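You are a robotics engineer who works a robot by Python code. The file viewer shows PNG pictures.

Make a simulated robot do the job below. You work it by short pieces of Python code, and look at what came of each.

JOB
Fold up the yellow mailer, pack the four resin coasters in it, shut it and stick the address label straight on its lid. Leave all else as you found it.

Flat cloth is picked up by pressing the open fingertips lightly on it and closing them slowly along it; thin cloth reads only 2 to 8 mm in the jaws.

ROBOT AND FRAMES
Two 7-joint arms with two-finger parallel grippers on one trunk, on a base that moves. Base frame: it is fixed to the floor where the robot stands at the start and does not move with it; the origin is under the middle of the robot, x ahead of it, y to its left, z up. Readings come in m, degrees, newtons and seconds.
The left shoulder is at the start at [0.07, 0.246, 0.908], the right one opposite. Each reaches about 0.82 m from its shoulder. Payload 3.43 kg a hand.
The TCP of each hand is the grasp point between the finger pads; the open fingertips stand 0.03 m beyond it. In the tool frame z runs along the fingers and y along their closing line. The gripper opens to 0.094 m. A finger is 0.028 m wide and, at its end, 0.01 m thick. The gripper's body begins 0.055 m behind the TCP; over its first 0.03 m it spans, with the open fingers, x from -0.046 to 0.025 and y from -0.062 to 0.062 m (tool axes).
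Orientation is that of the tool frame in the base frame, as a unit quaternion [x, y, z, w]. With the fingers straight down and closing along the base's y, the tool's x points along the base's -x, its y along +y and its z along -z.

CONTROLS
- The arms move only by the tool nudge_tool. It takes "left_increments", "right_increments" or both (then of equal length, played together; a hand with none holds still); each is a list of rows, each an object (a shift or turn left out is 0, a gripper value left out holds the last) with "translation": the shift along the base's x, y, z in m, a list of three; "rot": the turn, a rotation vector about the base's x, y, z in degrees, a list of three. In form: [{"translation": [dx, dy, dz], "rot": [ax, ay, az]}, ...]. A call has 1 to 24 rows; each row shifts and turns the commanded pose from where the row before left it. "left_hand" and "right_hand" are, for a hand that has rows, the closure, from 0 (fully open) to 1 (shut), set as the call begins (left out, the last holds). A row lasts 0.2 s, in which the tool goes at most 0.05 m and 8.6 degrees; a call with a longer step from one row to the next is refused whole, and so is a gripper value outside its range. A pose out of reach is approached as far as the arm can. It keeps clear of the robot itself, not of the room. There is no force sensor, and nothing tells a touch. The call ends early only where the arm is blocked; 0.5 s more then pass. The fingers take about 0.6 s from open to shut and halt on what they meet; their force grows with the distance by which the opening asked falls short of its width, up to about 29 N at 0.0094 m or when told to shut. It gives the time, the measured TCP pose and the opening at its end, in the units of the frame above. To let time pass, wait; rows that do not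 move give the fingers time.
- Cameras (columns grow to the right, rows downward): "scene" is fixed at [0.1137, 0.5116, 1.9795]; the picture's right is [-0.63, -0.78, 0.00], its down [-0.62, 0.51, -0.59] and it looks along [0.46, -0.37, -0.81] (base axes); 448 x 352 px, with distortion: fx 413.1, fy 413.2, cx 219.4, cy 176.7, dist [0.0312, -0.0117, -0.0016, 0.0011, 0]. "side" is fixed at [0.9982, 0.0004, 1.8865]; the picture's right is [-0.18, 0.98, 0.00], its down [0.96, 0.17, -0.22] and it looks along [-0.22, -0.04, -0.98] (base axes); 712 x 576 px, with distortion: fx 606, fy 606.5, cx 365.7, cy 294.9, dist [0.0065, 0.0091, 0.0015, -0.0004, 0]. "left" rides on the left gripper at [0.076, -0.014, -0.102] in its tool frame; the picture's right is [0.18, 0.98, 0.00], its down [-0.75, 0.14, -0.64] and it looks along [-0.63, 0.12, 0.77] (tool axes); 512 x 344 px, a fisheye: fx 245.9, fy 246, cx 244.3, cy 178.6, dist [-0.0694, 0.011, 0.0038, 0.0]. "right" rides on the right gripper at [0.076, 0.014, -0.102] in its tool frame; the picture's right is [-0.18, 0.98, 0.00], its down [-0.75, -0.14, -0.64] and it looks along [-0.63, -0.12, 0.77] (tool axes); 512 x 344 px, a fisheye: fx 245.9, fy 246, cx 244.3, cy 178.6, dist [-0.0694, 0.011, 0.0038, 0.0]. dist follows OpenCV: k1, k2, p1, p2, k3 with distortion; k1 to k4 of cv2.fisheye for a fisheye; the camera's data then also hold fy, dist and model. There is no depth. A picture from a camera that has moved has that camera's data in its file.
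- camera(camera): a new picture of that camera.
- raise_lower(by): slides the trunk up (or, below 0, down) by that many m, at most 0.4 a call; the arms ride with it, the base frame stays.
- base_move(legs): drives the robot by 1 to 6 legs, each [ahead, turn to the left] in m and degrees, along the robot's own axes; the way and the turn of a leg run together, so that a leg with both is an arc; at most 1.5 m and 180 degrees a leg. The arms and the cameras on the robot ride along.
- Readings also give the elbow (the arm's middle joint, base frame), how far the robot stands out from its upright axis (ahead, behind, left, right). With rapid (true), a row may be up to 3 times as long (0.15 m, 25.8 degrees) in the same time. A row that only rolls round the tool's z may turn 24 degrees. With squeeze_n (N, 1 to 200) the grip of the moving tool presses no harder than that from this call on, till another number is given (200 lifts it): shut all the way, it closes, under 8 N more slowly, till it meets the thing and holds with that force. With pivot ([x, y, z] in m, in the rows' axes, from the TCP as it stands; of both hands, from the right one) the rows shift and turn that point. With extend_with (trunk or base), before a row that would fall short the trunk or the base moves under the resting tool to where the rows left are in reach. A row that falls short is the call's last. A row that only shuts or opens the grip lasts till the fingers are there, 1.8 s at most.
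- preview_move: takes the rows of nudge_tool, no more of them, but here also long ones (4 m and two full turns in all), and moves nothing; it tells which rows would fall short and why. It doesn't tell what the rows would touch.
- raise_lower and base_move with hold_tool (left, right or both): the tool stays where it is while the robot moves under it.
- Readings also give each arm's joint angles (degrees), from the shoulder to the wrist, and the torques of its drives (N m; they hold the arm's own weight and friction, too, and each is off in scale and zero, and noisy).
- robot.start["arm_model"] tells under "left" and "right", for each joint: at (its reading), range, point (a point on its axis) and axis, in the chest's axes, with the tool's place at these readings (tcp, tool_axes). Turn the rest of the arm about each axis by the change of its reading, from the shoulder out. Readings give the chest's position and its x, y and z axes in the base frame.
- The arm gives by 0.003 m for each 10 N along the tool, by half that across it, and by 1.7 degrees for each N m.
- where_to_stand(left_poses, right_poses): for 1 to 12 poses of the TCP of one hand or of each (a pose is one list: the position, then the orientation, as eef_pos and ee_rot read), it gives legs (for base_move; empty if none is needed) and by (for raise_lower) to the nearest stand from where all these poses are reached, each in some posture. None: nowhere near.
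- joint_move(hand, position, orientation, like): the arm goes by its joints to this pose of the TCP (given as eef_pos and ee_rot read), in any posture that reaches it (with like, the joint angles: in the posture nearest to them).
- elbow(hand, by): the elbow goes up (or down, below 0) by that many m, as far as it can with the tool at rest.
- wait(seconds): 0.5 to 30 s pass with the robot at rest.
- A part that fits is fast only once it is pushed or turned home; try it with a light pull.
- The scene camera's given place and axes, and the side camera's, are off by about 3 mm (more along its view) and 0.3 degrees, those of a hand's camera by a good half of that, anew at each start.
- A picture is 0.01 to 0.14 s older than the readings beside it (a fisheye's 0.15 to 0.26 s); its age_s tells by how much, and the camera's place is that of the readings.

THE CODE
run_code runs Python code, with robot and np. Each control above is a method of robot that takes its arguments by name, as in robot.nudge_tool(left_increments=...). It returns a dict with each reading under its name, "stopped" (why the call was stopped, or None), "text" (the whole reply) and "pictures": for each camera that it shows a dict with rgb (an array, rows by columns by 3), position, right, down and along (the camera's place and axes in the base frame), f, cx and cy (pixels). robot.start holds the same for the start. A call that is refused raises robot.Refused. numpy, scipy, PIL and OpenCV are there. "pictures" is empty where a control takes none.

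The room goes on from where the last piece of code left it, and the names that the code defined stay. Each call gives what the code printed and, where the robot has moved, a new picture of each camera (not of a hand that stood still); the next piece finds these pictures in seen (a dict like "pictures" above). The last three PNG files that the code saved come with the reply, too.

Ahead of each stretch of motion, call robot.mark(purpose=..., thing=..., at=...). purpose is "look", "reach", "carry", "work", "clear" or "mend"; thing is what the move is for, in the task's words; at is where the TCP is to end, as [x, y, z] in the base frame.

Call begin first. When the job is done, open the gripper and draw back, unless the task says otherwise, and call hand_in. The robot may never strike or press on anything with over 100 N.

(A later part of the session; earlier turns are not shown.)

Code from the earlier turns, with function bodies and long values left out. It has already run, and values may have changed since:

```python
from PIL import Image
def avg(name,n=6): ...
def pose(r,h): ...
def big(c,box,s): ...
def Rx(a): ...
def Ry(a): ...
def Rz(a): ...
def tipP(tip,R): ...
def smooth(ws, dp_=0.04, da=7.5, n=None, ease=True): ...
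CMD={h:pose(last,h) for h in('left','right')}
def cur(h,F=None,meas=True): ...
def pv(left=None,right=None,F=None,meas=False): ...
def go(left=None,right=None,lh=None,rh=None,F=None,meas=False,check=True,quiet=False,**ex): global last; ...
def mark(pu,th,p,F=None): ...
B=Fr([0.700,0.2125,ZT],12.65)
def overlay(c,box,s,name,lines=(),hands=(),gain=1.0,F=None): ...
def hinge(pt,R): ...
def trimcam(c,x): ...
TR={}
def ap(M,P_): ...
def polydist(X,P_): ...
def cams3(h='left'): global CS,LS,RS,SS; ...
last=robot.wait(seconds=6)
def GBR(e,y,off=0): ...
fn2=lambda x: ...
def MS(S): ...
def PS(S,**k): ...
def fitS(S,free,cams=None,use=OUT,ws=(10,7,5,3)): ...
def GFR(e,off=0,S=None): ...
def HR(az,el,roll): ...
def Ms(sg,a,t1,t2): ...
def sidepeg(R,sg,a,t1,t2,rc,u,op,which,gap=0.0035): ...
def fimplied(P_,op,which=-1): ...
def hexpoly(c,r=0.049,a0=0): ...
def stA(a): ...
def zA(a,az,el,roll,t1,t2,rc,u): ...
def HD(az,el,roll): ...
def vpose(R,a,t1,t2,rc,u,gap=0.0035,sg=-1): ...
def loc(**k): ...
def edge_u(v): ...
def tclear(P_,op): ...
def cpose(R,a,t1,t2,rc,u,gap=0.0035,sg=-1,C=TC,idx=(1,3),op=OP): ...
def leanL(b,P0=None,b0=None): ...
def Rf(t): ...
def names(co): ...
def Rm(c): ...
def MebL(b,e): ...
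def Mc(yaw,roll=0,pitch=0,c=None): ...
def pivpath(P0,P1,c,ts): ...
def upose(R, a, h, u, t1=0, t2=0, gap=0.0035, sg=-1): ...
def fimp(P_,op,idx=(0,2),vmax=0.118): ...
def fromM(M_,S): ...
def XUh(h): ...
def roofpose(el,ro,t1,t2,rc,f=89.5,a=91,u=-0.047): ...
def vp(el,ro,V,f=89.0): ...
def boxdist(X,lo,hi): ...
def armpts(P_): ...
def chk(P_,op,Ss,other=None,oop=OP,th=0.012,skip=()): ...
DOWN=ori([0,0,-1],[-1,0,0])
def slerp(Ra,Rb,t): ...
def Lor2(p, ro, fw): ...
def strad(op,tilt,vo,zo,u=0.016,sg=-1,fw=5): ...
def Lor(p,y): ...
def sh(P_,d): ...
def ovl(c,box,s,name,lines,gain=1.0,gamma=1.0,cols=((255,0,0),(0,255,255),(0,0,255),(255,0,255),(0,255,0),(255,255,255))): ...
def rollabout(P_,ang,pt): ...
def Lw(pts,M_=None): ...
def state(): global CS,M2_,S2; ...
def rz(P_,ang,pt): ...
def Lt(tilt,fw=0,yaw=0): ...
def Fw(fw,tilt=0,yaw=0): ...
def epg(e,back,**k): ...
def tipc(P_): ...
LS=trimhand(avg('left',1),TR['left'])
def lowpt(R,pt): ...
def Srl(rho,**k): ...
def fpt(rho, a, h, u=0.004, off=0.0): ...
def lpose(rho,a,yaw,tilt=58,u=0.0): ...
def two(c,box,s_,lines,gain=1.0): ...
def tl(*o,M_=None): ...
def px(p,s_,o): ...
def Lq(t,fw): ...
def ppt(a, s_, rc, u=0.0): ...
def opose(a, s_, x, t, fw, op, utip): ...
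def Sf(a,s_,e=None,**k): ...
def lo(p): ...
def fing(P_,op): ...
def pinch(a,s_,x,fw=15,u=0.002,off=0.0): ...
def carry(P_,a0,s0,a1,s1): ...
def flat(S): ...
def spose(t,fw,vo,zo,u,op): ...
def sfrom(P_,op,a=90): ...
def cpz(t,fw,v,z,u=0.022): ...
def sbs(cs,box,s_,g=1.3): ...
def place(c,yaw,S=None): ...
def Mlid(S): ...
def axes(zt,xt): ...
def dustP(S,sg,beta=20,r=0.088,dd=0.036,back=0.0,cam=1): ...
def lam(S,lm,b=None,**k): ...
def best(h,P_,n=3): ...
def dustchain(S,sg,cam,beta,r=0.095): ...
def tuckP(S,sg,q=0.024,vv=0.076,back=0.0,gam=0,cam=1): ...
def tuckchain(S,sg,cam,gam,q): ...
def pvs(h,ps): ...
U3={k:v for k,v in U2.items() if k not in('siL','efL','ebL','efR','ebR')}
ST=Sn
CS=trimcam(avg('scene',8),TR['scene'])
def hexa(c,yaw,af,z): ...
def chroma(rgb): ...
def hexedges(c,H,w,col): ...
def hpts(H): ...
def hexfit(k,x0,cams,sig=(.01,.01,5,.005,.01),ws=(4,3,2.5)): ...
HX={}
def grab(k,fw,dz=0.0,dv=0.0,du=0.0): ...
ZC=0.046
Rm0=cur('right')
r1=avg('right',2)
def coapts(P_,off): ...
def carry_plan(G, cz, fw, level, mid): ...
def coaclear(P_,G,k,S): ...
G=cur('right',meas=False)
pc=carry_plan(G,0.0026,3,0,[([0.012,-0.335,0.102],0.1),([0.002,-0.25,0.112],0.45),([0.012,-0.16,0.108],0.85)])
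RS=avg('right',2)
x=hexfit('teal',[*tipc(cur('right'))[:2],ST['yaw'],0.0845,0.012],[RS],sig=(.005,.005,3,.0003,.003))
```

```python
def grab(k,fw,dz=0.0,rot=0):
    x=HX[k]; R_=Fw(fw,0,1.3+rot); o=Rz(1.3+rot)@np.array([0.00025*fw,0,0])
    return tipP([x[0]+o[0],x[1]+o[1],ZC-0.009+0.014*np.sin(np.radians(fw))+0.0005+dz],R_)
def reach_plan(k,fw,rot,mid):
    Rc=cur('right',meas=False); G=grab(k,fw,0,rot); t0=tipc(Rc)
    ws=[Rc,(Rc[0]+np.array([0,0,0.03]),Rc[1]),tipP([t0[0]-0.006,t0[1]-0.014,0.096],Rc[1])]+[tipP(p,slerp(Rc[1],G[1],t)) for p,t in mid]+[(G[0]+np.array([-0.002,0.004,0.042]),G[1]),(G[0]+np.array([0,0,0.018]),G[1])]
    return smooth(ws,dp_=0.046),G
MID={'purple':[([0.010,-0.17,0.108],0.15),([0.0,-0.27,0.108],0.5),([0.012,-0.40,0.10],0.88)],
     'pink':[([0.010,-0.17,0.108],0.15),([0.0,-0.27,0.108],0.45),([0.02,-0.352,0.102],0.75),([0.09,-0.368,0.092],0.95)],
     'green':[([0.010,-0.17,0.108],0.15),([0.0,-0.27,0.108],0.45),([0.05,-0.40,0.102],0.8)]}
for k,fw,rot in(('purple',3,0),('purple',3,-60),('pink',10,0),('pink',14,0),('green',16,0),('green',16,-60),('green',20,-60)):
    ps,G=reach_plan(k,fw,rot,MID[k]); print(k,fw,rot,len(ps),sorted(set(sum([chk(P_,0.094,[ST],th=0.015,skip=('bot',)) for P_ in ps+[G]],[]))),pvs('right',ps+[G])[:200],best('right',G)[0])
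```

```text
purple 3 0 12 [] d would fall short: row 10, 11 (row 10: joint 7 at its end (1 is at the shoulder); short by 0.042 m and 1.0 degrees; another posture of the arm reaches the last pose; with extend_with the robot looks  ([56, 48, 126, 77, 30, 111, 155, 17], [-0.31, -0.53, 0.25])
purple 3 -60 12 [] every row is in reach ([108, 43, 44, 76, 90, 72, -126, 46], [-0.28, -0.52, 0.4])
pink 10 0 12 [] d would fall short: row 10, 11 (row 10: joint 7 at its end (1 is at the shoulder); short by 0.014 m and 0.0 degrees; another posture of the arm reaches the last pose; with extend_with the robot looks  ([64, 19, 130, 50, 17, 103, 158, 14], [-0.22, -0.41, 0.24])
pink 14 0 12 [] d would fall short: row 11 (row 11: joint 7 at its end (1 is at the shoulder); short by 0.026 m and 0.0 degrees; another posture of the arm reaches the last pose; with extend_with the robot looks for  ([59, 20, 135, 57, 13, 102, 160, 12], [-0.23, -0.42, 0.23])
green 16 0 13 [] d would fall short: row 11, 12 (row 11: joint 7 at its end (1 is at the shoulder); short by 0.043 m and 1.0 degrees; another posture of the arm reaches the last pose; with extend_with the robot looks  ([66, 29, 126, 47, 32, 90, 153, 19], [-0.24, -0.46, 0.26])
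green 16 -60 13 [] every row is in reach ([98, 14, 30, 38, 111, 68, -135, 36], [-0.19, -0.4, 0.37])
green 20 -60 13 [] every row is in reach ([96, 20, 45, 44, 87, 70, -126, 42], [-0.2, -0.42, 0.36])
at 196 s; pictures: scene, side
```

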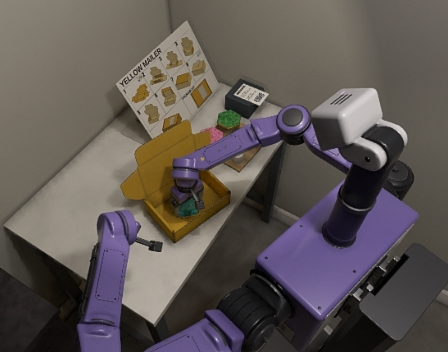

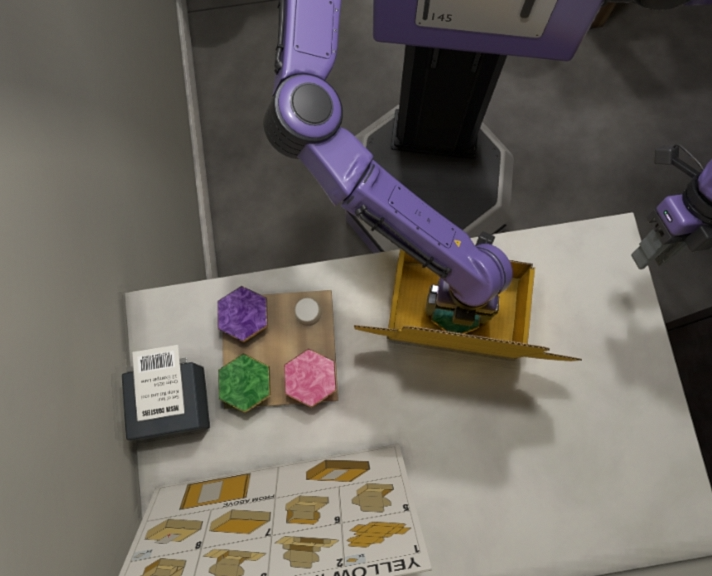

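```python
ps,G=reach_plan('purple',3,-60,MID['purple'])
Rc=cur('right',meas=False)
mark('reach','purple resin coaster',G[0])
go(right=[(Rc[0]+np.array([0,0,0.001]),Rc[1])]+ps,rh=0.0)
RS=avg('right',3); SS=trimcam(avg('side',3),TR['side'])
def relfit(k):
    x=hexfit(k,[*HX[k][:3],0.0845,ZC],[RS],sig=(.005,.005,3,.0003,.003)); P_=cur('right')
    d=np.r_[x[:2]-tipc(P_)[:2],0]; yy=P_[1][:,1]; print('along closing line mm',round((d@yy-0.0016)*1000,1),'top',x[4].round(4),'tips',tipc(P_).round(4)); return x
x=relfit('purple')
overlay(RS,(0,0,512,344),2,'c.png',[hexa(x[:2],x[2],0.0855,x[4])],('right',))
print('elbow',B.l(last['right_elbow']).round(3))
```

```text
t 198.8 stopped None
left box [-0.0072  0.1767  0.216 ] z [ 0.29 -0.19 -0.94] x [-0.94 -0.23 -0.25] open 0.0263 [169.5, 72.4, 13.4, 128.2, 78.0, 73.1, -136.4]
right box [ 0.0281 -0.4826  0.0838] z [ 0.03 -0.05 -1.  ] x [-0.52  0.85 -0.05] open 0.094 [99.6, 49.2, 62.7, 77.7, 73.4, 84.5, -128.7]
base [0.2269, 0.0562, 3.6] chest z 1.1501
 err right [-0.2 -1.9 -2.4] [-0.  -0.1 -0.1]
purple [ 0.0294 -0.4778  1.6078  0.0845  0.0438] [48] 0.17
along closing line mm 1.9 top 0.0438 tips [ 0.029  -0.4839  0.0538]
elbow [-0.289 -0.535  0.371]
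at 199 s; pictures: scene, right, side, c.png
```

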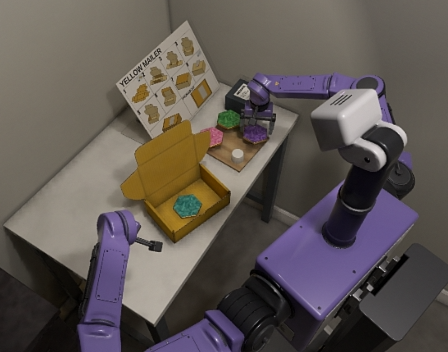

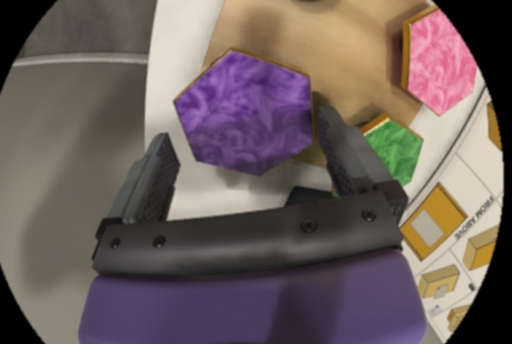

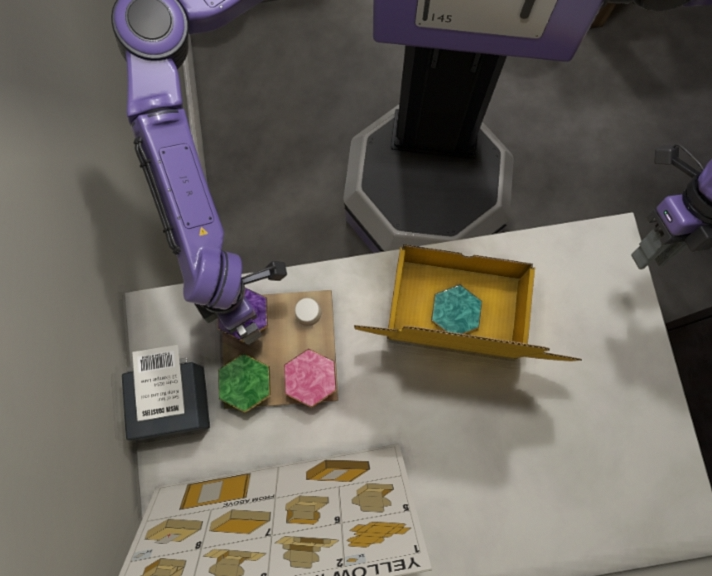

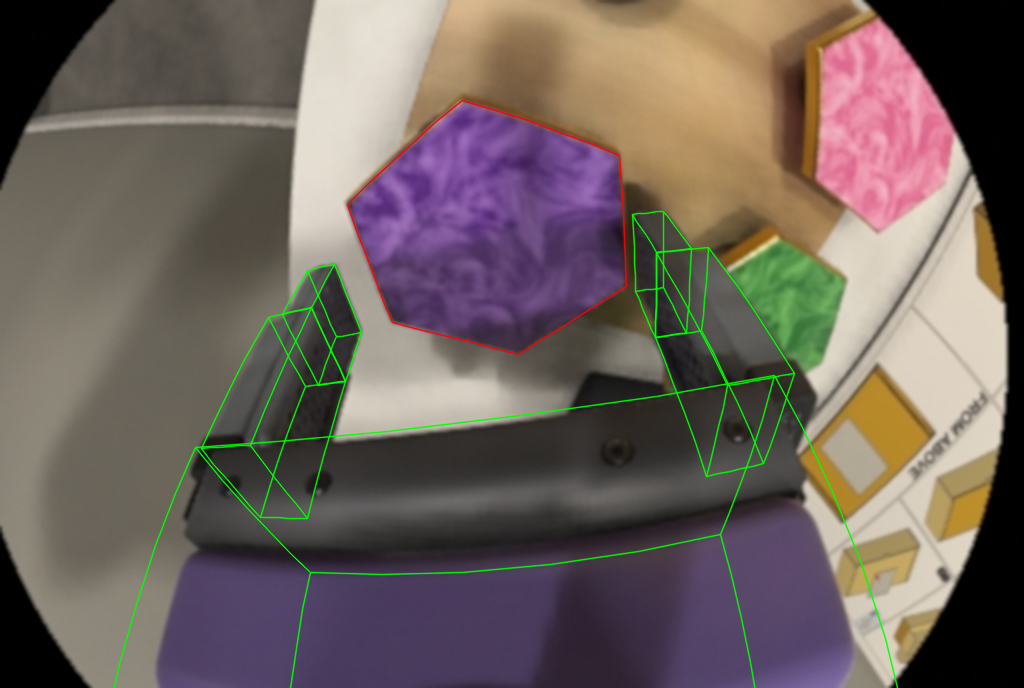

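```python
def carry_plan(G,cz,fw,rot,level,mid):
    yw=ST['yaw']; c=Lw([[0.003,0,0]])[0]; dy=yw-1.3-rot
    Rb=Rz(dy)@G[1]; zt=0.002+0.009*level+cz; o=Rz(yw)@np.array([0.00025*fw,0,0])
    ws=[G,(G[0]+np.array([0,0,0.028]),G[1])]+[tipP(p,Rz(dy*t)@G[1]) for p,t in mid]
    ws+=[tipP([c[0]+o[0]-0.002,c[1]+o[1]-0.012,0.093+cz],Rb),tipP([c[0]+o[0],c[1]+o[1]-0.001,max(zt+0.028,0.05)],Rb)]
    end=tipP([c[0]+o[0],c[1]+o[1]-0.001,zt],Rb)
    return smooth(ws+[(end[0]+np.array([0,0,0.009]),Rb)],dp_=0.042)+[(end[0]+np.array([0,0,0.003]),Rb),end]
def take(k,G,dy):
    G=(G[0]+dy*G[1][:,1],G[1]); Rc=cur('right',meas=False)
    go(right=[(G[0]+np.array([0,0,0.006]),G[1]),G],quiet=True); print('down',tipc(cur('right')).round(4))
    go(right=[G],rh=1.0,squeeze_n=20,quiet=True); print('opening',last['right_opening'])
    global RS
    RS=avg('right',2); x=relfit(k); assert 0.083<last['right_opening']<0.088
    return G,0.009-(x[4]+0.0007-tipc(cur('right'))[2])
G,cz=take('purple',G,0.0008); print('cz',cz)
pc=carry_plan(G,cz,3,-60,1,[([0.018,-0.44,0.098],0.1),([0.004,-0.34,0.11],0.45),([0.002,-0.25,0.112],0.8),([0.012,-0.16,0.108],0.97)])
cl=[(chk(P_,0.086,[ST],th=0.012,skip=('bot',)),coaclear(P_,G,'purple',ST)) for P_ in pc]; print(cl)
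assert all(not [e for e in a if 'table' not in e] and b[1]>15 for a,b in cl)
mark('carry','purple resin coaster',pc[-1][0])
go(right=pc)
print(last['right_joint torques'],tipc(cur('right')).round(4))
```

```text
down [ 0.0312 -0.4829  0.0372]
opening 0.0859
purple [ 0.029  -0.4796  1.3651  0.0845  0.0447] [47] 0.21
along closing line mm -1.8 top 0.0447 tips [ 0.0313 -0.483   0.0368]
cz 0.00044860226994921336
[([], ('dR', 172)), ([], ('dR', 139)), ([], ('dR', 105)), ([], ('dR', 78)), ([], ('dR', 51)), ([], ('dR', 37)), ([], ('soR', 33)), ([], ('siR', 33)), ([], ('siR', 30)), ([], ('lid', 34)), ([], ('lid', 26)), ([], ('back', 23)), ([], ('back', 22)), ([], ('back', 22)), (['tip+/table 11', 'tip-/table 11'], ('back', 22))]
t 203.8 stopped None
left box [-0.0076  0.1767  0.2162] z [ 0.29 -0.19 -0.94] x [-0.94 -0.23 -0.25] open 0.0263 [169.2, 72.5, 13.2, 128.2, 77.7, 72.6, -136.1]
right box [ 0.0325 -0.0982  0.0421] z [ 0.05 -0.01 -1.  ] x [-0.98  0.2  -0.06] open 0.0859 [89.8, 4.1, 69.1, 70.7, 70.4, 81.8, -134.7]
base [0.2269, 0.0562, 3.6] chest z 1.1538
 err right [-0.4  1.7  0.7] [-0.1 -0.2 -0. ]
[14.55, 0.49, 4.32, -0.71, -0.12, -0.21, 0.1] [ 0.0341 -0.0985  0.0121]
at 204 s; pictures: scene, right, side
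```

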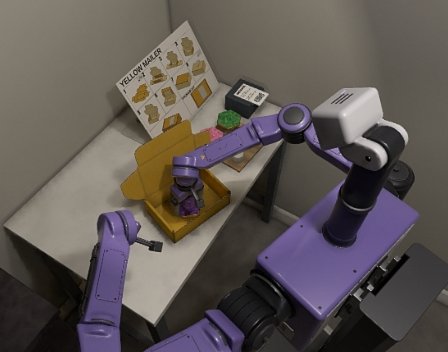

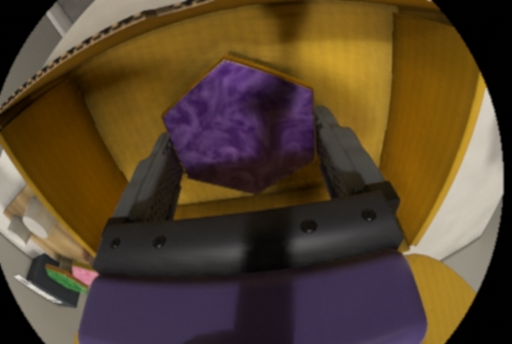

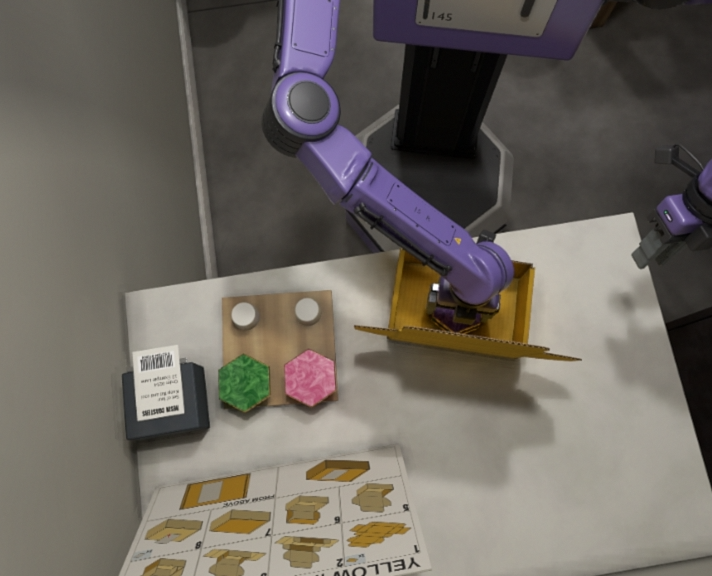

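```python
MID['pink2']=[([0.010,-0.17,0.108],0.1),([0.0,-0.27,0.108],0.3),([0.02,-0.38,0.104],0.6),([0.10,-0.41,0.098],0.92)]
for k,fw,rot,m in(('green',17,-60,'green'),('pink',4,0,'pink'),('pink',7,0,'pink'),('pink',10,-60,'pink2'),('pink',5,-60,'pink2'),('pink',0,-60,'pink2'),('pink',-8,-60,'pink2'),('pink',-10,-120,'pink2'),('pink',-16,-120,'pink2')):
    ps,G_=reach_plan(k,fw,rot,MID[m]); print(k,fw,rot,len(ps),sorted(set(sum([chk(P_,0.094,[ST],th=0.015,skip=('bot',)) for P_ in ps+[G_]],[]))),pvs('right',ps+[G_])[:160],best('right',G_)[0])
```

```text
green 17 -60 13 [] every row is in reach ([98, 15, 34, 40, 105, 68, -132, 38], [-0.2, -0.41, 0.37])
pink 4 0 12 [] d would fall short: row 9, 10, 11 (row 9: joint 7 at its end (1 is at the shoulder); short by 0.01 m and 0.0 degrees; another posture of the arm reaches the las ([69, 13, 129, 37, 17, 106, 152, 18], [-0.2, -0.39, 0.27])
pink 7 0 12 [] d would fall short: row 10, 11 (row 10: joint 7 at its end (1 is at the shoulder); short by 0.035 m and 1.0 degrees; another posture of the arm reaches the last ([66, 16, 129, 44, 17, 105, 155, 17], [-0.21, -0.4, 0.25])
pink 10 -60 13 ['cam/dR -1', 'cam/dR 9'] every row is in reach ([80, 17, 91, 42, 46, 95, -132, 40], [-0.2, -0.4, 0.31])
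pink 5 -60 13 ['cam/dR -0', 'cam/dR -1'] every row is in reach ([93, 10, 51, 34, 96, 83, -135, 32], [-0.19, -0.37, 0.35])
pink 0 -60 13 ['cam/dR 1', 'cam/dR 8'] every row is in reach ([92, -1, 12, 20, 143, 86, -150, 18], [-0.18, -0.34, 0.33])
pink -8 -60 14 [] d would fall short: row 13, 14, 15 (row 13: the arm is stretched; short by 0.015 m and 1.0 degrees; no clear posture reaches the last pose from here; it does wi f
pink -10 -120 19 [] every row is in reach ([96, 11, 35, 35, 130, 74, -85, 33], [-0.19, -0.39, 0.36])
pink -16 -120 19 [] every row is in reach ([94, 17, 46, 40, 124, 71, -84, 38], [-0.2, -0.41, 0.35])
at 204 s; pictures: scene, side
```

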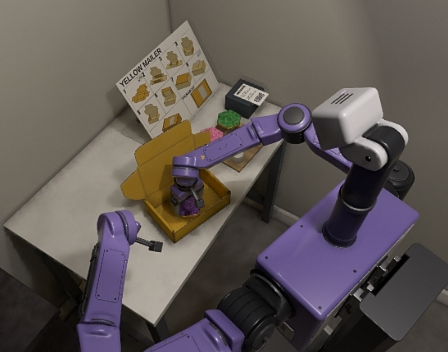

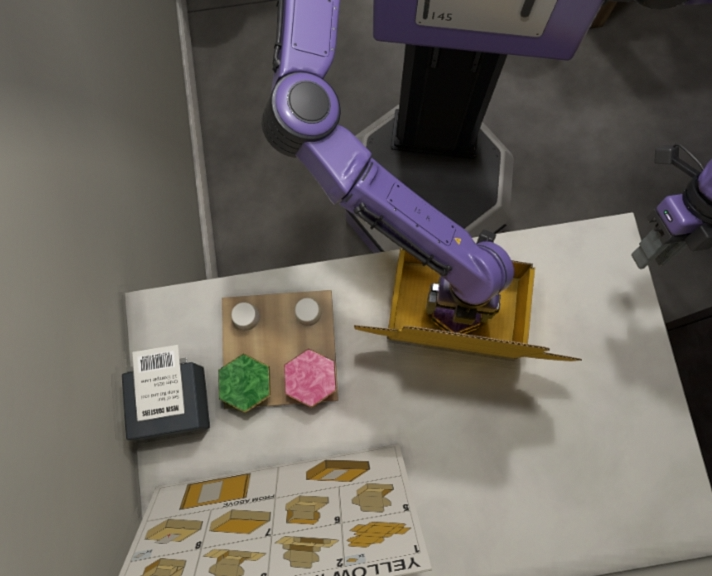

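```python
ps,G=reach_plan('green',17,-60,MID['green'])
Rc=cur('right',meas=False)
mark('reach','green resin coaster',G[0])
go(right=[(Rc[0]+np.array([0,0,0.001]),Rc[1])]+ps,rh=0.0)
RS=avg('right',3)
x=relfit('green')
overlay(RS,(0,0,512,344),2,'c.png',[hexa(x[:2],x[2],0.0855,x[4])],('right',))
print('elbow',B.l(last['right_elbow']).round(3))
```

```text
t 207.3 stopped None
left box [-0.0073  0.1766  0.216 ] z [ 0.29 -0.18 -0.94] x [-0.94 -0.23 -0.25] open 0.0263 [169.4, 72.5, 13.3, 128.2, 77.9, 72.9, -136.2]
right box [ 0.1434 -0.4774  0.0892] z [ 0.15 -0.25 -0.96] x [-0.5   0.82 -0.29] open 0.094 [92.0, 25.0, 64.8, 44.5, 69.2, 81.1, -131.6]
base [0.2269, 0.0561, 3.6] chest z 1.1528
 err right [-3.6 -3.   0.9] [-0.   0.2 -0.2]
green [ 0.1503 -0.4755  1.4455  0.0845  0.0453] [48] 0.31
along closing line mm 5.4 top 0.0453 tips [ 0.1479 -0.4849  0.0605]
elbow [-0.211 -0.443  0.348]
at 207 s; pictures: scene, right, side, c.png
```

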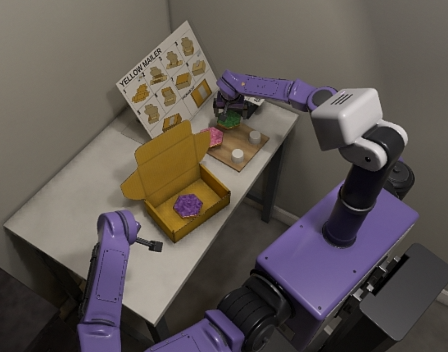

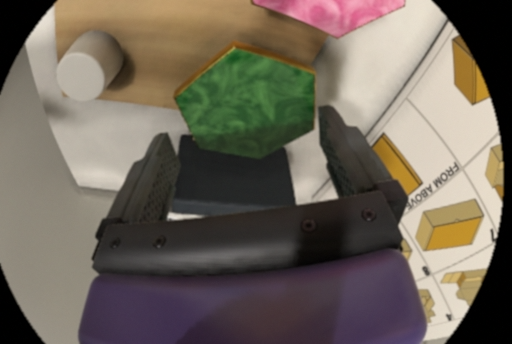

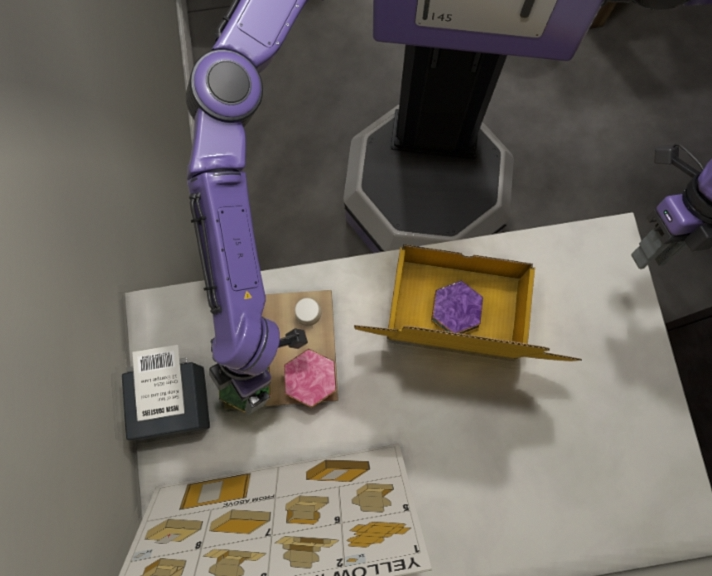

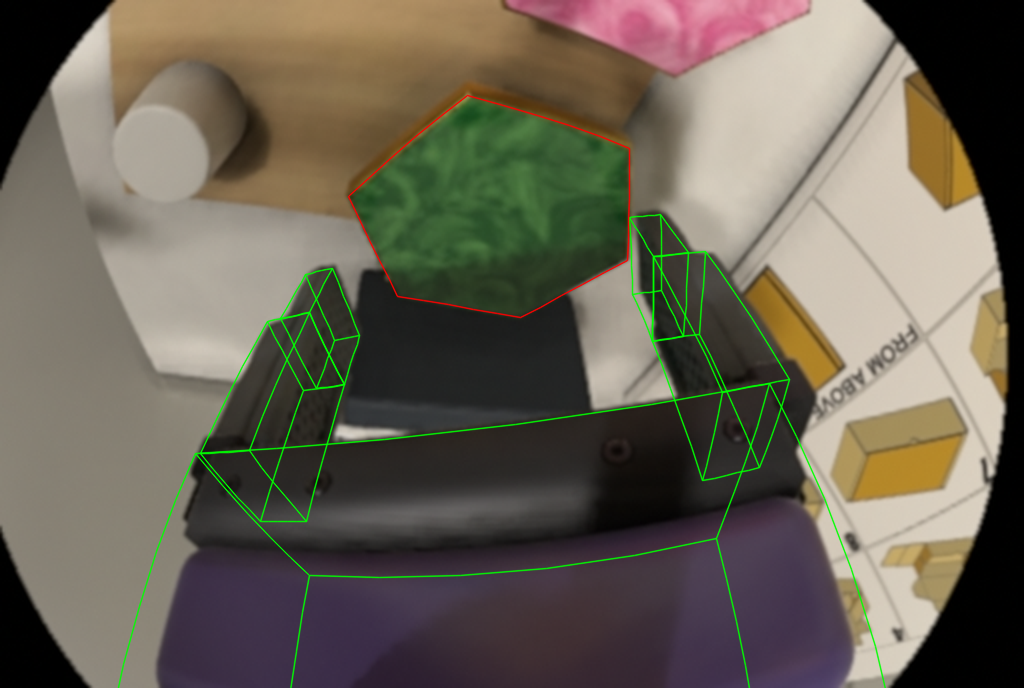

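```python
r=robot.camera(camera='right'); print([k for k in r.keys()][:30])
if 'right_eef_pos' in r: last=r
RS=avg('right',3); x=relfit('green'); print((cur('right')[0]-cur('right',meas=False)[0]).round(4))
```

```text
['stopped', 'text', 'taken', 'pictures']
green [ 0.1503 -0.4755  1.5298  0.0845  0.0453] [48] 0.29
along closing line mm 5.4 top 0.0453 tips [ 0.1479 -0.4849  0.0605]
[-0.0036 -0.003   0.0009]
at 207 s; pictures: none, as the robot has not moved
```

```python
c0=robot.start['pictures']['right']; p0,Rq=pose(robot.start,'right')
CR=Rq.T@Rm(c0).T; cp=Rq.T@(np.array(c0['position'])-p0); print(cp.round(4))
def hpose(c):
    R_=Rm(c).T@CR.T; return B.l(np.array(c['position'])-R_@cp),B.R.T@R_
P_=hpose(RS); print(P_[0].round(4),cur('right')[0].round(4),cur('right',meas=False)[0].round(4))
d=np.r_[x[:2]-tipc(P_)[:2],0]; print('along',((d@P_[1][:,1]-0.0016)*1000).round(1))
```

```text
[ 0.0767  0.0143 -0.1029]
[ 0.1449 -0.4764  0.0888] [ 0.1434 -0.4774  0.0892] [ 0.147  -0.4744  0.0883]
along 3.6
at 207 s; pictures: none, as the robot has not moved
```

```python
G=(G[0]+0.0022*G[1][:,1],G[1])
go(right=[(G[0]+np.array([0,0,0.013]),G[1])])
RS=avg('right',2); x=relfit('green'); P_=hpose(RS); d=np.r_[x[:2]-tipc(P_)[:2],0]; print('along',((d@P_[1][:,1]-0.0016)*1000).round(1))
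```

```text
t 207.8 stopped None
left box [-0.0082  0.1779  0.2147] z [ 0.29 -0.18 -0.94] x [-0.94 -0.23 -0.25] open 0.0263 [169.4, 72.5, 13.3, 128.2, 77.9, 72.9, -136.2]
right box [ 0.1466 -0.4743  0.0825] z [ 0.15 -0.25 -0.96] x [-0.49  0.82 -0.29] open 0.094 [91.0, 23.7, 65.0, 42.4, 69.5, 80.8, -132.0]
base [0.2269, 0.0562, 3.6] chest z 1.1528
 err right [-2.3 -1.  -0.8] [-0.1  0.2 -0.3]
green [ 0.1503 -0.4756  1.6779  0.0845  0.0438] [48] 0.29
along closing line mm 1.0 top 0.0438 tips [ 0.151  -0.4819  0.0538]
along 1.4
at 208 s; pictures: scene, right, side
```

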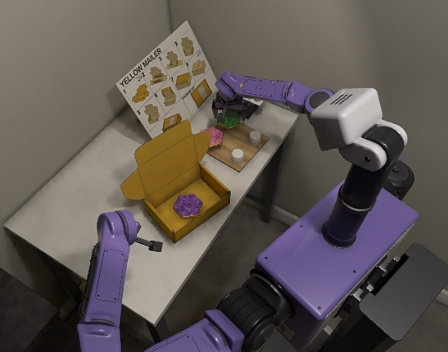

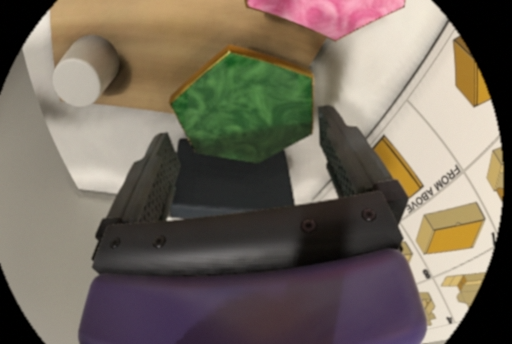

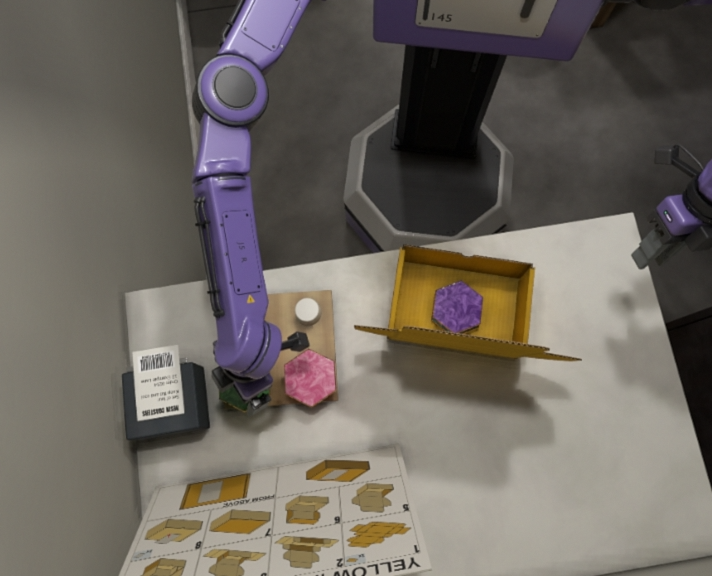

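```python
G,cz=take('green',(G[0]-np.array([0,0,0.0005]),G[1]),0.0); print('cz',cz)
pc=carry_plan(G,cz,17,-60,2,[([0.118,-0.462,0.096],0.05),([0.04,-0.385,0.11],0.35),([0.002,-0.28,0.114],0.72),([0.012,-0.165,0.11],0.97)])
cl=[(chk(P_,0.086,[ST],th=0.012,skip=('bot',)),coaclear(P_,G,'green',ST)) for P_ in pc]; print(cl)
assert all(not [e for e in a if 'table' not in e] and b[1]>15 for a,b in cl)
mark('carry','green resin coaster',pc[-1][0])
go(right=pc)
print(last['right_joint torques'],tipc(cur('right')).round(4))
for k,fw,rot,m in(('pink',6,0,'pink'),('pink',12,0,'pink'),('pink',20,0,'pink'),('pink',26,0,'pink')):
    ps,G_=reach_plan(k,fw,rot,MID[m]); ps=smooth([cur('right',meas=False)]+ps,n=22); print(k,fw,rot,len(ps),pvs('right',ps+[G_])[:160])
```

```text
down [ 0.1515 -0.4814  0.0405]
opening 0.0862
green [ 0.1496 -0.4761  1.5768  0.0845  0.0454] [43] 0.22
along closing line mm -0.6 top 0.0454 tips [ 0.1517 -0.4815  0.0404]
cz 0.0033214258386349265
[([], ('dR', 173)), ([], ('dR', 146)), ([], ('dR', 119)), ([], ('dR', 91)), ([], ('dR', 68)), ([], ('dR', 51)), ([], ('dR', 41)), ([], ('soR', 33)), ([], ('siR', 31)), ([], ('siR', 29)), ([], ('siR', 31)), ([], ('lid', 27)), ([], ('back', 24)), ([], ('back', 23)), ([], ('back', 22)), ([], ('back', 22))]
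t 213.5 stopped None
left box [-0.0088  0.1776  0.215 ] z [ 0.29 -0.18 -0.94] x [-0.94 -0.23 -0.25] open 0.0263 [168.9, 72.6, 13.1, 128.3, 77.5, 72.4, -135.9]
right box [ 0.0301 -0.1002  0.0538] z [ 0.29 -0.06 -0.96] x [-0.94  0.19 -0.29] open 0.0861 [92.9, 7.6, 67.0, 84.1, 55.5, 76.4, -116.9]
base [0.227, 0.0561, 3.6] chest z 1.1551
 err right [ 0.8 -1.1  1.8] [ 0.1 -0.2 -0.2]
[13.04, -1.23, 5.97, -1.07, -0.03, -0.51, 0.05] [ 0.0388 -0.1019  0.0251]
pink 6 0 22 d would fall short: row 18, 19, 20, 21 (row 18: joint 7 at its end (1 is at the shoulder); short by 0.022 m and 1.0 degrees; another posture of the arm reaches 
pink 12 0 22 d would fall short: row 19, 20, 21 (row 19: joint 7 at its end (1 is at the shoulder); short by 0.007 m and 0.0 degrees; another posture of the arm reaches the 
pink 20 0 22 every row is in reach
pink 26 0 22 every row is in reach
at 213 s; pictures: scene, right, side
```

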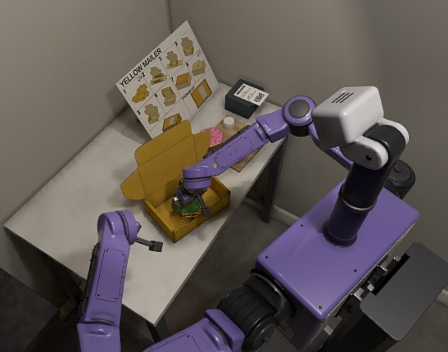

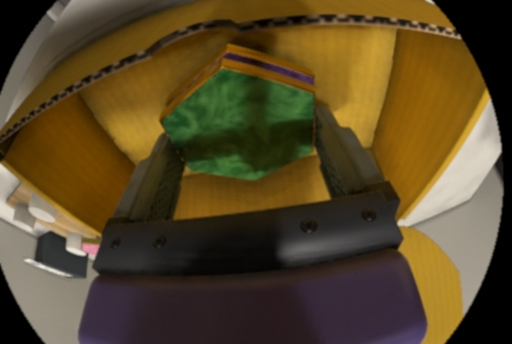

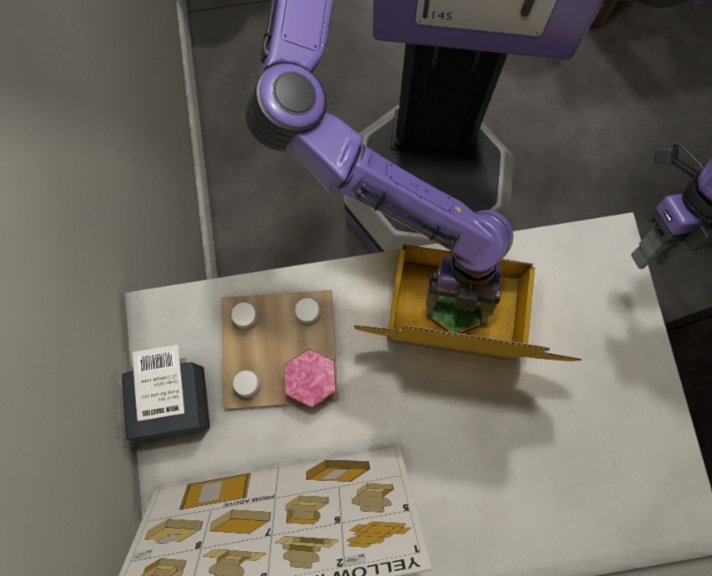

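```python
MID['pink']=[([0.010,-0.17,0.110],0.15),([0.004,-0.27,0.110],0.45),([0.025,-0.358,0.104],0.75),([0.09,-0.372,0.094],0.95)]
ps,G=reach_plan('pink',20,0,MID['pink']); Rc=cur('right',meas=False)
ps=[(Rc[0]+np.array([0,0,0.001]),Rc[1])]+ps
cl=sorted(set(sum([chk(P_,0.094,[ST],th=0.018,skip=('bot',)) for P_ in ps+[G]],[]))); t=pvs('right',ps+[G]); print(cl,t)
if 'every row' in t:
    mark('reach','pink resin coaster',G[0])
    go(right=ps,rh=0.0)
    RS=avg('right',3); x=relfit('pink'); P_=hpose(RS); d=np.r_[x[:2]-tipc(P_)[:2],0]; print('along',((d@P_[1][:,1]-0.0016)*1000).round(1))
```

```text
[] every row is in reach
t 216.5 stopped None
left box [-0.0093  0.1756  0.2168] z [ 0.29 -0.18 -0.94] x [-0.94 -0.23 -0.25] open 0.0263 [169.0, 72.6, 13.1, 128.3, 77.5, 72.4, -135.9]
right box [ 0.1402 -0.3671  0.0884] z [ 0.34  0.01 -0.94] x [-0.94 -0.02 -0.34] open 0.0938 [94.5, 31.7, 66.3, 67.5, 75.5, 62.9, -169.9]
base [0.2269, 0.0561, 3.6] chest z 1.1551
 err right [-1.1 -1.7 -0.1] [-0.  -0.1  0. ]
pink [ 0.1475 -0.363   1.949   0.0845  0.0446] [48] 0.17
along closing line mm 2.4 top 0.0446 tips [ 0.1505 -0.3669  0.0602]
along 2.3
at 217 s; pictures: scene, right, side
```

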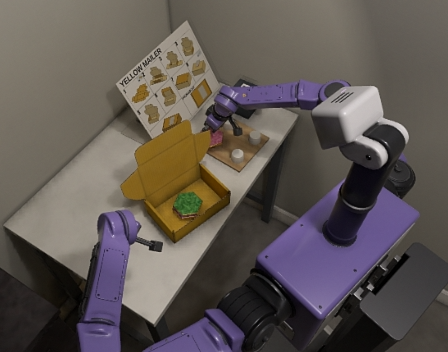

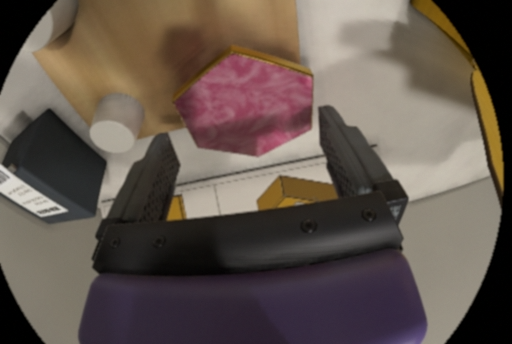

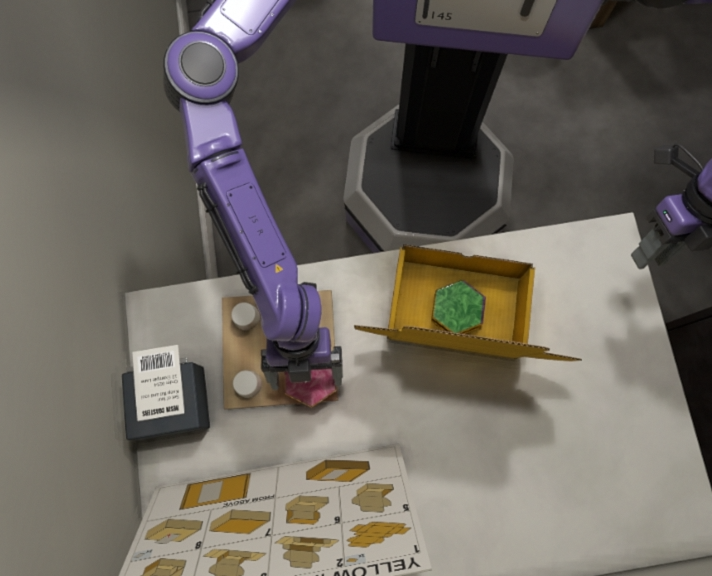

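```python
G,cz=take('pink',(G[0]+np.array([0.001,0,-0.001]),G[1]),0.001); print('cz',cz)
pc=carry_plan(G,cz+0.0008,20,0,3,[([0.105,-0.372,0.096],0.02),([0.035,-0.358,0.11],0.2),([0.005,-0.27,0.115],0.55),([0.014,-0.165,0.112],0.95)])
cl=[(chk(P_,0.086,[ST],th=0.012,skip=('bot',)),coaclear(P_,G,'pink',ST)) for P_ in pc]; print(cl)
assert all(not [e for e in a if 'table' not in e] and b[1]>15 for a,b in cl)
mark('carry','pink resin coaster',pc[-1][0])
go(right=pc)
print(last['right_joint torques'],tipc(cur('right')).round(4))
```

```text
down [ 0.1516 -0.3644  0.0419]
opening 0.086
pink [ 0.1463 -0.3653  1.2613  0.0845  0.0455] [48] 0.22
along closing line mm -2.2 top 0.0455 tips [ 0.1517 -0.3646  0.0418]
cz 0.0046229242362323866
[([], ('dR', 83)), ([], ('dR', 65)), ([], ('dR', 57)), ([], ('dR', 52)), ([], ('dR', 47)), ([], ('dR', 40)), ([], ('dR', 33)), ([], ('siR', 33)), ([], ('siR', 31)), ([], ('siR', 32)), ([], ('lid', 28)), ([], ('back', 26)), ([], ('back', 24)), ([], ('back', 24)), ([], ('back', 24))]
t 221.4 stopped None
left box [-0.0081  0.1769  0.2172] z [ 0.29 -0.18 -0.94] x [-0.94 -0.23 -0.25] open 0.0263 [169.2, 72.5, 13.2, 128.3, 77.7, 72.7, -136.1]
right box [ 0.0294 -0.0971  0.0633] z [ 0.34 -0.06 -0.94] x [-0.92  0.18 -0.34] open 0.0859 [95.2, 7.7, 65.9, 86.8, 53.6, 76.0, -113.4]
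base [0.2269, 0.0561, 3.6] chest z 1.1538
 err right [0.9 1.9 0.7] [ 0.3 -0.2  0.1]
[14.7, 0.42, 6.12, -1.57, -0.45, -0.49, 0.1] [ 0.0396 -0.099   0.0351]
at 221 s; pictures: scene, right, side
```

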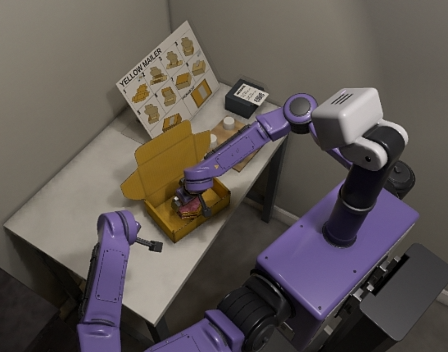

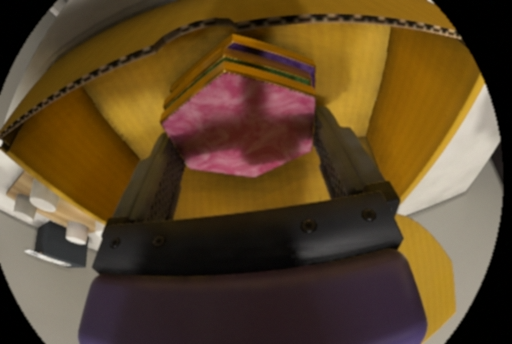

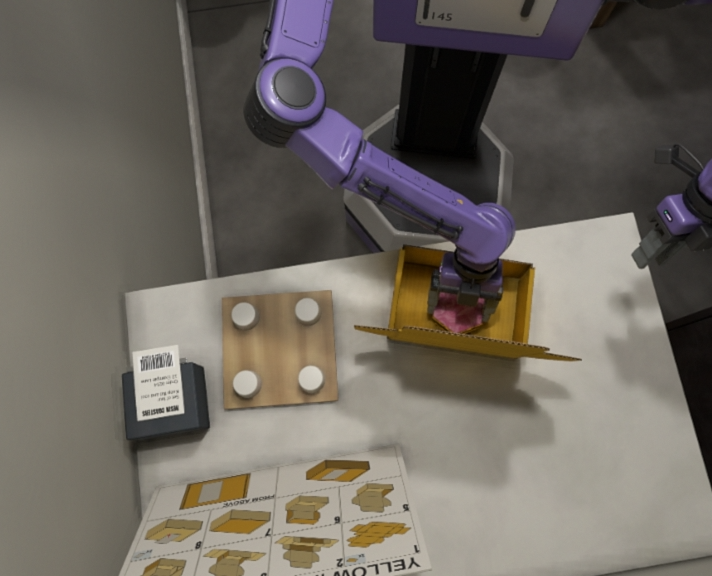

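```python
cams3()
Sn=fitS(ST,{'du':3,'dv':3,'yaw':2,'f':3,'b':3,'l':4,'dL':4,'dR':4,'t':4},use=U3,ws=(7,5,3),cams=[SS,CS,LS])
ST=Sn; M1=MS(ST); iM1=np.linalg.inv(M1); RB=M1[:3,:3]; LM0=180-ST['b']-ST['l']; print('lambda',LM0)
def dP(S,sg,back=0.0): return dustP(S,sg,10,0.097,0.036,back,cam=-1)
Rc=cur('right',meas=False); Lc=cur('left',meas=False)
R1=(Rc[0]+np.array([-0.003,0,0.024]),Rc[1])
Rpre=dP(ST,-1,0.042); Lpre=dP(ST,1,0.042); Rhi=dP(ST,-1,0.072); Lhi=dP(ST,1,0.072)
rw=[R1,tipP(Lw([[-0.008,-0.012,0.105]])[0],slerp(Rc[1],Rpre[1],0.12)),tipP(Lw([[-0.005,-0.085,0.19]])[0],slerp(Rc[1],Rpre[1],0.5)),tipP(Lw([[0.04,-0.138,0.243]])[0],slerp(Rc[1],Rpre[1],0.85)),Rhi,Rpre]
lw=[Lc,tipP(Lw([[-0.005,0.21,0.235]])[0],slerp(Lc[1],Lpre[1],0.5)),tipP(Lw([[0.055,0.17,0.25]])[0],slerp(Lc[1],Lpre[1],0.87)),Lhi,Lpre]
n_=max(len(smooth(rw)),len(smooth(lw))); rp=smooth(rw,n=n_); lp=smooth(lw,n=n_)
for P_,Q_ in zip(lp,rp): print(lo(tipc(P_)).round(3),chk(P_,0.03,[ST],other=Q_,oop=0.03,th=0.015),'|',lo(tipc(Q_)).round(3),chk(Q_,0.03,[ST],th=0.015))
print('L',pvs('left',lp+[dP(ST,1)])); print('R',pvs('right',[R1]+rp+[dP(ST,-1)]))
overlay(CS,(100,100,260,260),6,'b.png',list(PS(ST).values()),gain=1.3)
```

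```text
{'du': 31.9, 'dv': -82.5, 'yaw': -11.7, 'f': 84.7, 'b': 86.1, 'l': -1.2, 'dL': 1.0, 'dR': -2.4, 't': -1.7} [86, 98, 30] 0.34
lambda 95.06914501611597
[-0.076  0.252  0.196] [] | [-0.002 -0.006  0.08 ] []
[-0.064  0.245  0.204] [] | [-0.008 -0.013  0.107] []
[-0.052  0.238  0.212] [] | [-0.01  -0.023  0.128] []
[-0.04   0.231  0.219] [] | [-0.01  -0.037  0.146] []
[-0.028  0.224  0.225] [] | [-0.008 -0.053  0.161] []
[-0.016  0.217  0.231] [] | [-0.007 -0.07   0.176] []
[-0.003  0.209  0.236] [] | [-0.005 -0.085  0.19 ] []
[0.008 0.201 0.24 ] [] | [-0.001 -0.098  0.205] []
[0.019 0.193 0.244] [] | [ 0.007 -0.11   0.22 ] []
[0.03  0.185 0.247] [] | [ 0.017 -0.12   0.232] []
[0.044 0.176 0.249] [] | [ 0.03  -0.131  0.241] []
[0.06  0.168 0.25 ] [] | [ 0.046 -0.141  0.243] []
[0.082 0.16  0.248] [] | [ 0.074 -0.149  0.244] []
[0.094 0.151 0.229] [] | [ 0.096 -0.153  0.233] []
[0.091 0.149 0.215] [] | [ 0.094 -0.149  0.214] []
L every row is in reach
R every row is in reach
at 221 s; pictures: scene, side, b.png
```

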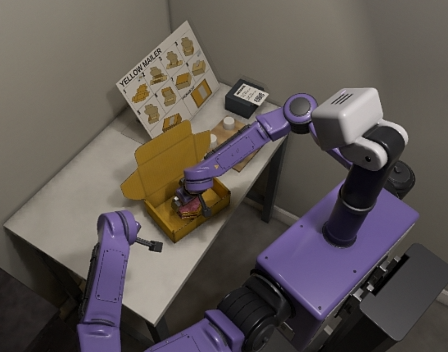

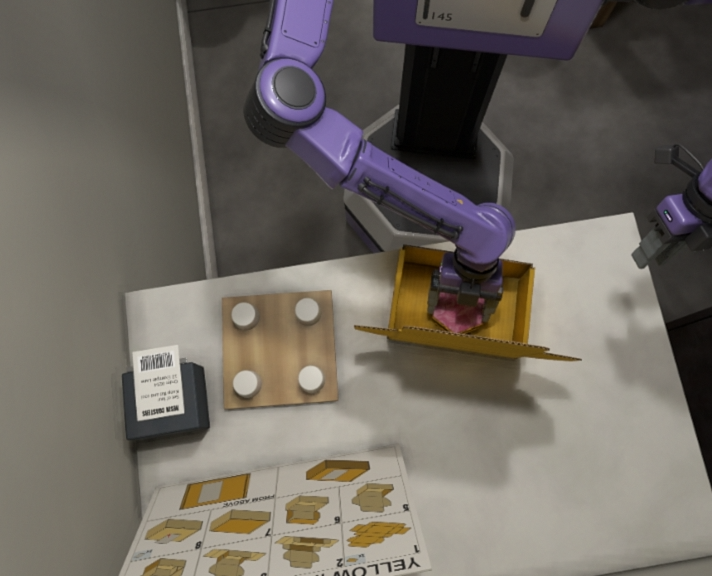

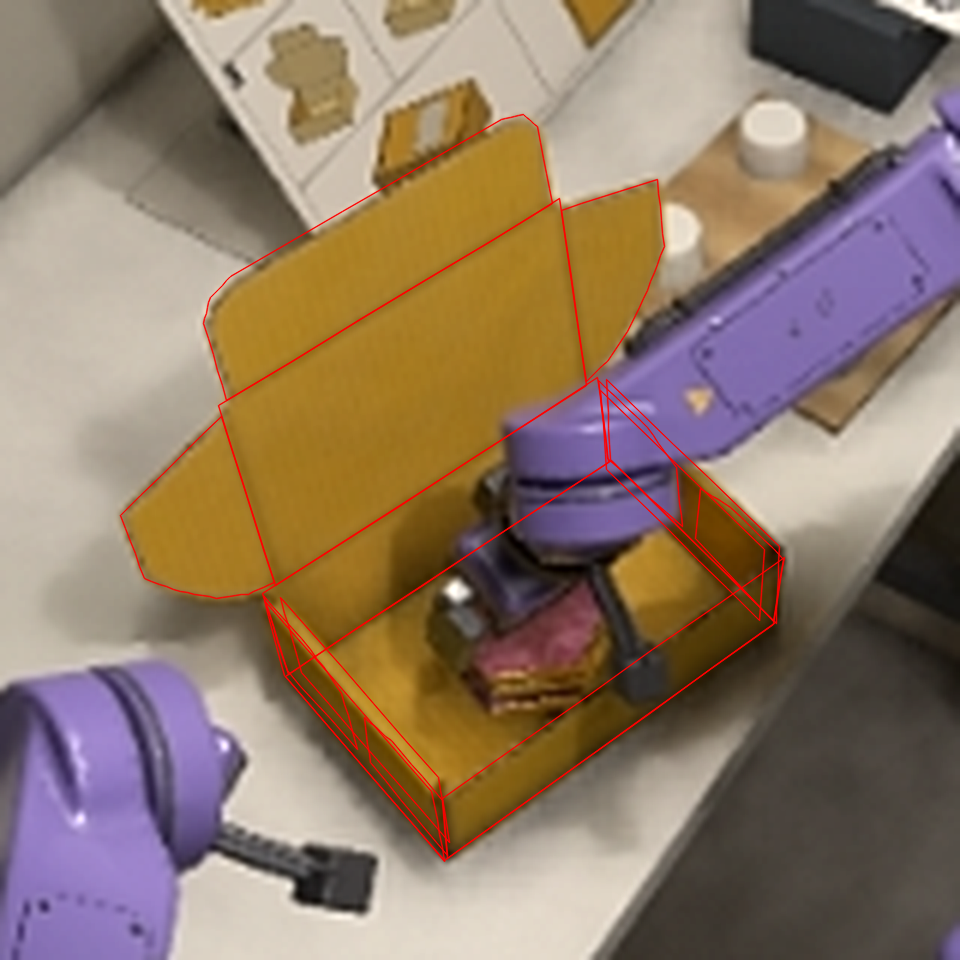

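```python
ST=dict(ST,dL=0,dR=0,t=0)
def Mtk(S): return Mlid(S)@hinge([.295,0,.0015],Ry(-S['t']))
def tP(S,x=0.025,vv=-0.04,gam=22,rel=0.0,op=None,back=0.0,off=0.0):
    # grip on the tuck flap's end; rel: pitch of the hand beyond the flap's plane; op given: the upper finger's inner tip edge lies on the flap's outer face
    g=np.radians(gam); R_=Ry(rel)@axes([-np.cos(g),np.sin(g),0],[np.sin(g),np.cos(g),0]); up=R_[:,1]*np.sign(-(Ry(-rel)@R_)[2,1])
    tip=np.array([.365-x,vv,.0015-off])
    if op is not None: tip=tip-np.array([0,0,.003])-up*op/2
    return ap(Mtk(S),tipP(tip-back*R_[:,2],R_))
S42=lam(ST,42,b=89.5,dL=92,dR=92)
dch=lambda sg:[dP(lam(ST,lm,b=b_,dL=d,dR=d),sg) for lm,b_,d in((95,86,0),(92,87,35),(88,88,70),(82,89,105),(62,89.5,104),(42,89.5,92))]
rch=[rp[4],rp[9],rp[-1]]+dch(-1)+[dP(S42,-1,0.045),tP(S42,back=0.05),tP(S42)]+[tP(lam(S42,lm,t=t)) for lm,t in((43,25),(44,52))]+[tP(lam(S42,lm,t=t),rel=rl,op=0.035) for lm,t,rl in((42,65,40),(38,85,85),(32,108,125),(20,110,142))]
for P_ in rch[9:]: print(lo(tipc(P_)).round(3),(RB.T@P_[1][:,2]).round(2),(RB.T@P_[1][:,0]).round(2))
print('R',pvs('right',rch))
Lbk=ap(M1,tipP([0.088,-0.02,0.058],Fw(0,12,90))); Ltop=ap(M1,tipP([-0.045,0.02,0.125],Fw(0,20,90)))
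for nm,yw_ in(('cam back',180),('cam right',90),('cam front',0),('cam left',-90)):
    Rb_=Rx(-12)@Rz(yw_)@DOWN
    lch=[lp[5],lp[-1]]+dch(1)+[dP(S42,1,0.042),ap(M1,tipP([0.0,0.17,0.20],slerp(RB.T@dP(S42,1)[1],Rb_,0.4))),ap(M1,tipP([0.10,0.05,0.14],Rb_)),ap(M1,tipP([0.09,-0.02,0.058],Rb_)),ap(M1,tipP([0.05,0.0,0.14],Rb_)),ap(M1,tipP([-0.045,0.02,0.125],Rb_)),ap(M1,tipP([-0.05,0.02,0.08],Rb_))]
    print('L',nm,pvs('left',lch))
```

```text
[-0.059 -0.104  0.139] [ 0.85 -0.01 -0.53] [ 0.53 -0.03  0.85]
[-0.1   -0.059  0.235] [ 0.69  0.37 -0.62] [-0.28  0.93  0.25]
[-0.066 -0.04   0.204] [ 0.69  0.37 -0.62] [-0.28  0.93  0.25]
[-0.074 -0.04   0.19 ] [ 0.88  0.37 -0.29] [-0.36  0.93  0.12]
[-0.074 -0.04   0.171] [0.92 0.37 0.13] [-0.37  0.93 -0.05]
[-0.08  -0.04   0.142] [ 0.89  0.37 -0.27] [-0.36  0.93  0.11]
[-0.083 -0.04   0.122] [ 0.73  0.37 -0.57] [-0.3   0.93  0.23]
[-0.075 -0.04   0.099] [ 0.61  0.37 -0.7 ] [-0.25  0.93  0.28]
[-0.078 -0.04   0.071] [ 0.57  0.37 -0.73] [-0.23  0.93  0.3 ]
R d would fall short: row 11 (row 11: joint 4 at its end (1 is at the shoulder); short by 0.04 m and 33.0 degrees; another posture of the arm reaches the last pose; with extend_with the robot looks for a place from which the rows are in reach)
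L cam back d would fall short: row 7, 8, 9, 11, 12, 13, 14, 15 (row 7: the arm would meet the other arm; short by 0.019 m and 8.0 degrees; the last pose is in reach with the trunk moved by -0.25 m; with extend_with the robot looks for a place from which the rows are in reach)
L cam right d would fall short: row 7, 8, 9, 10, 14, 15 (row 7: the arm would meet the other arm; short by 0.019 m and 8.0 degrees; the last pose is in reach with the trunk moved by -0.25 m; with extend_with the robot looks for a place from which the rows are in reach)
L cam front d would fall short: row 7, 8, 9, 10, 13, 14, 15 (row 7: the arm would meet the other arm; short by 0.019 m and 8.0 degrees; the last pose is in reach with the trunk moved by -0.25 m; with extend_with the robot looks for a place from which the rows are in reach)
L cam left d would fall short: row 7, 8, 9, 10, 14, 15 (row 7: the arm would meet the other arm; short by 0.019 m and 8.0 degrees; the last pose is in reach with the trunk moved by -0.25 m; with extend_with the robot looks for a place from which the rows are in reach)
at 221 s; pictures: scene, side
```

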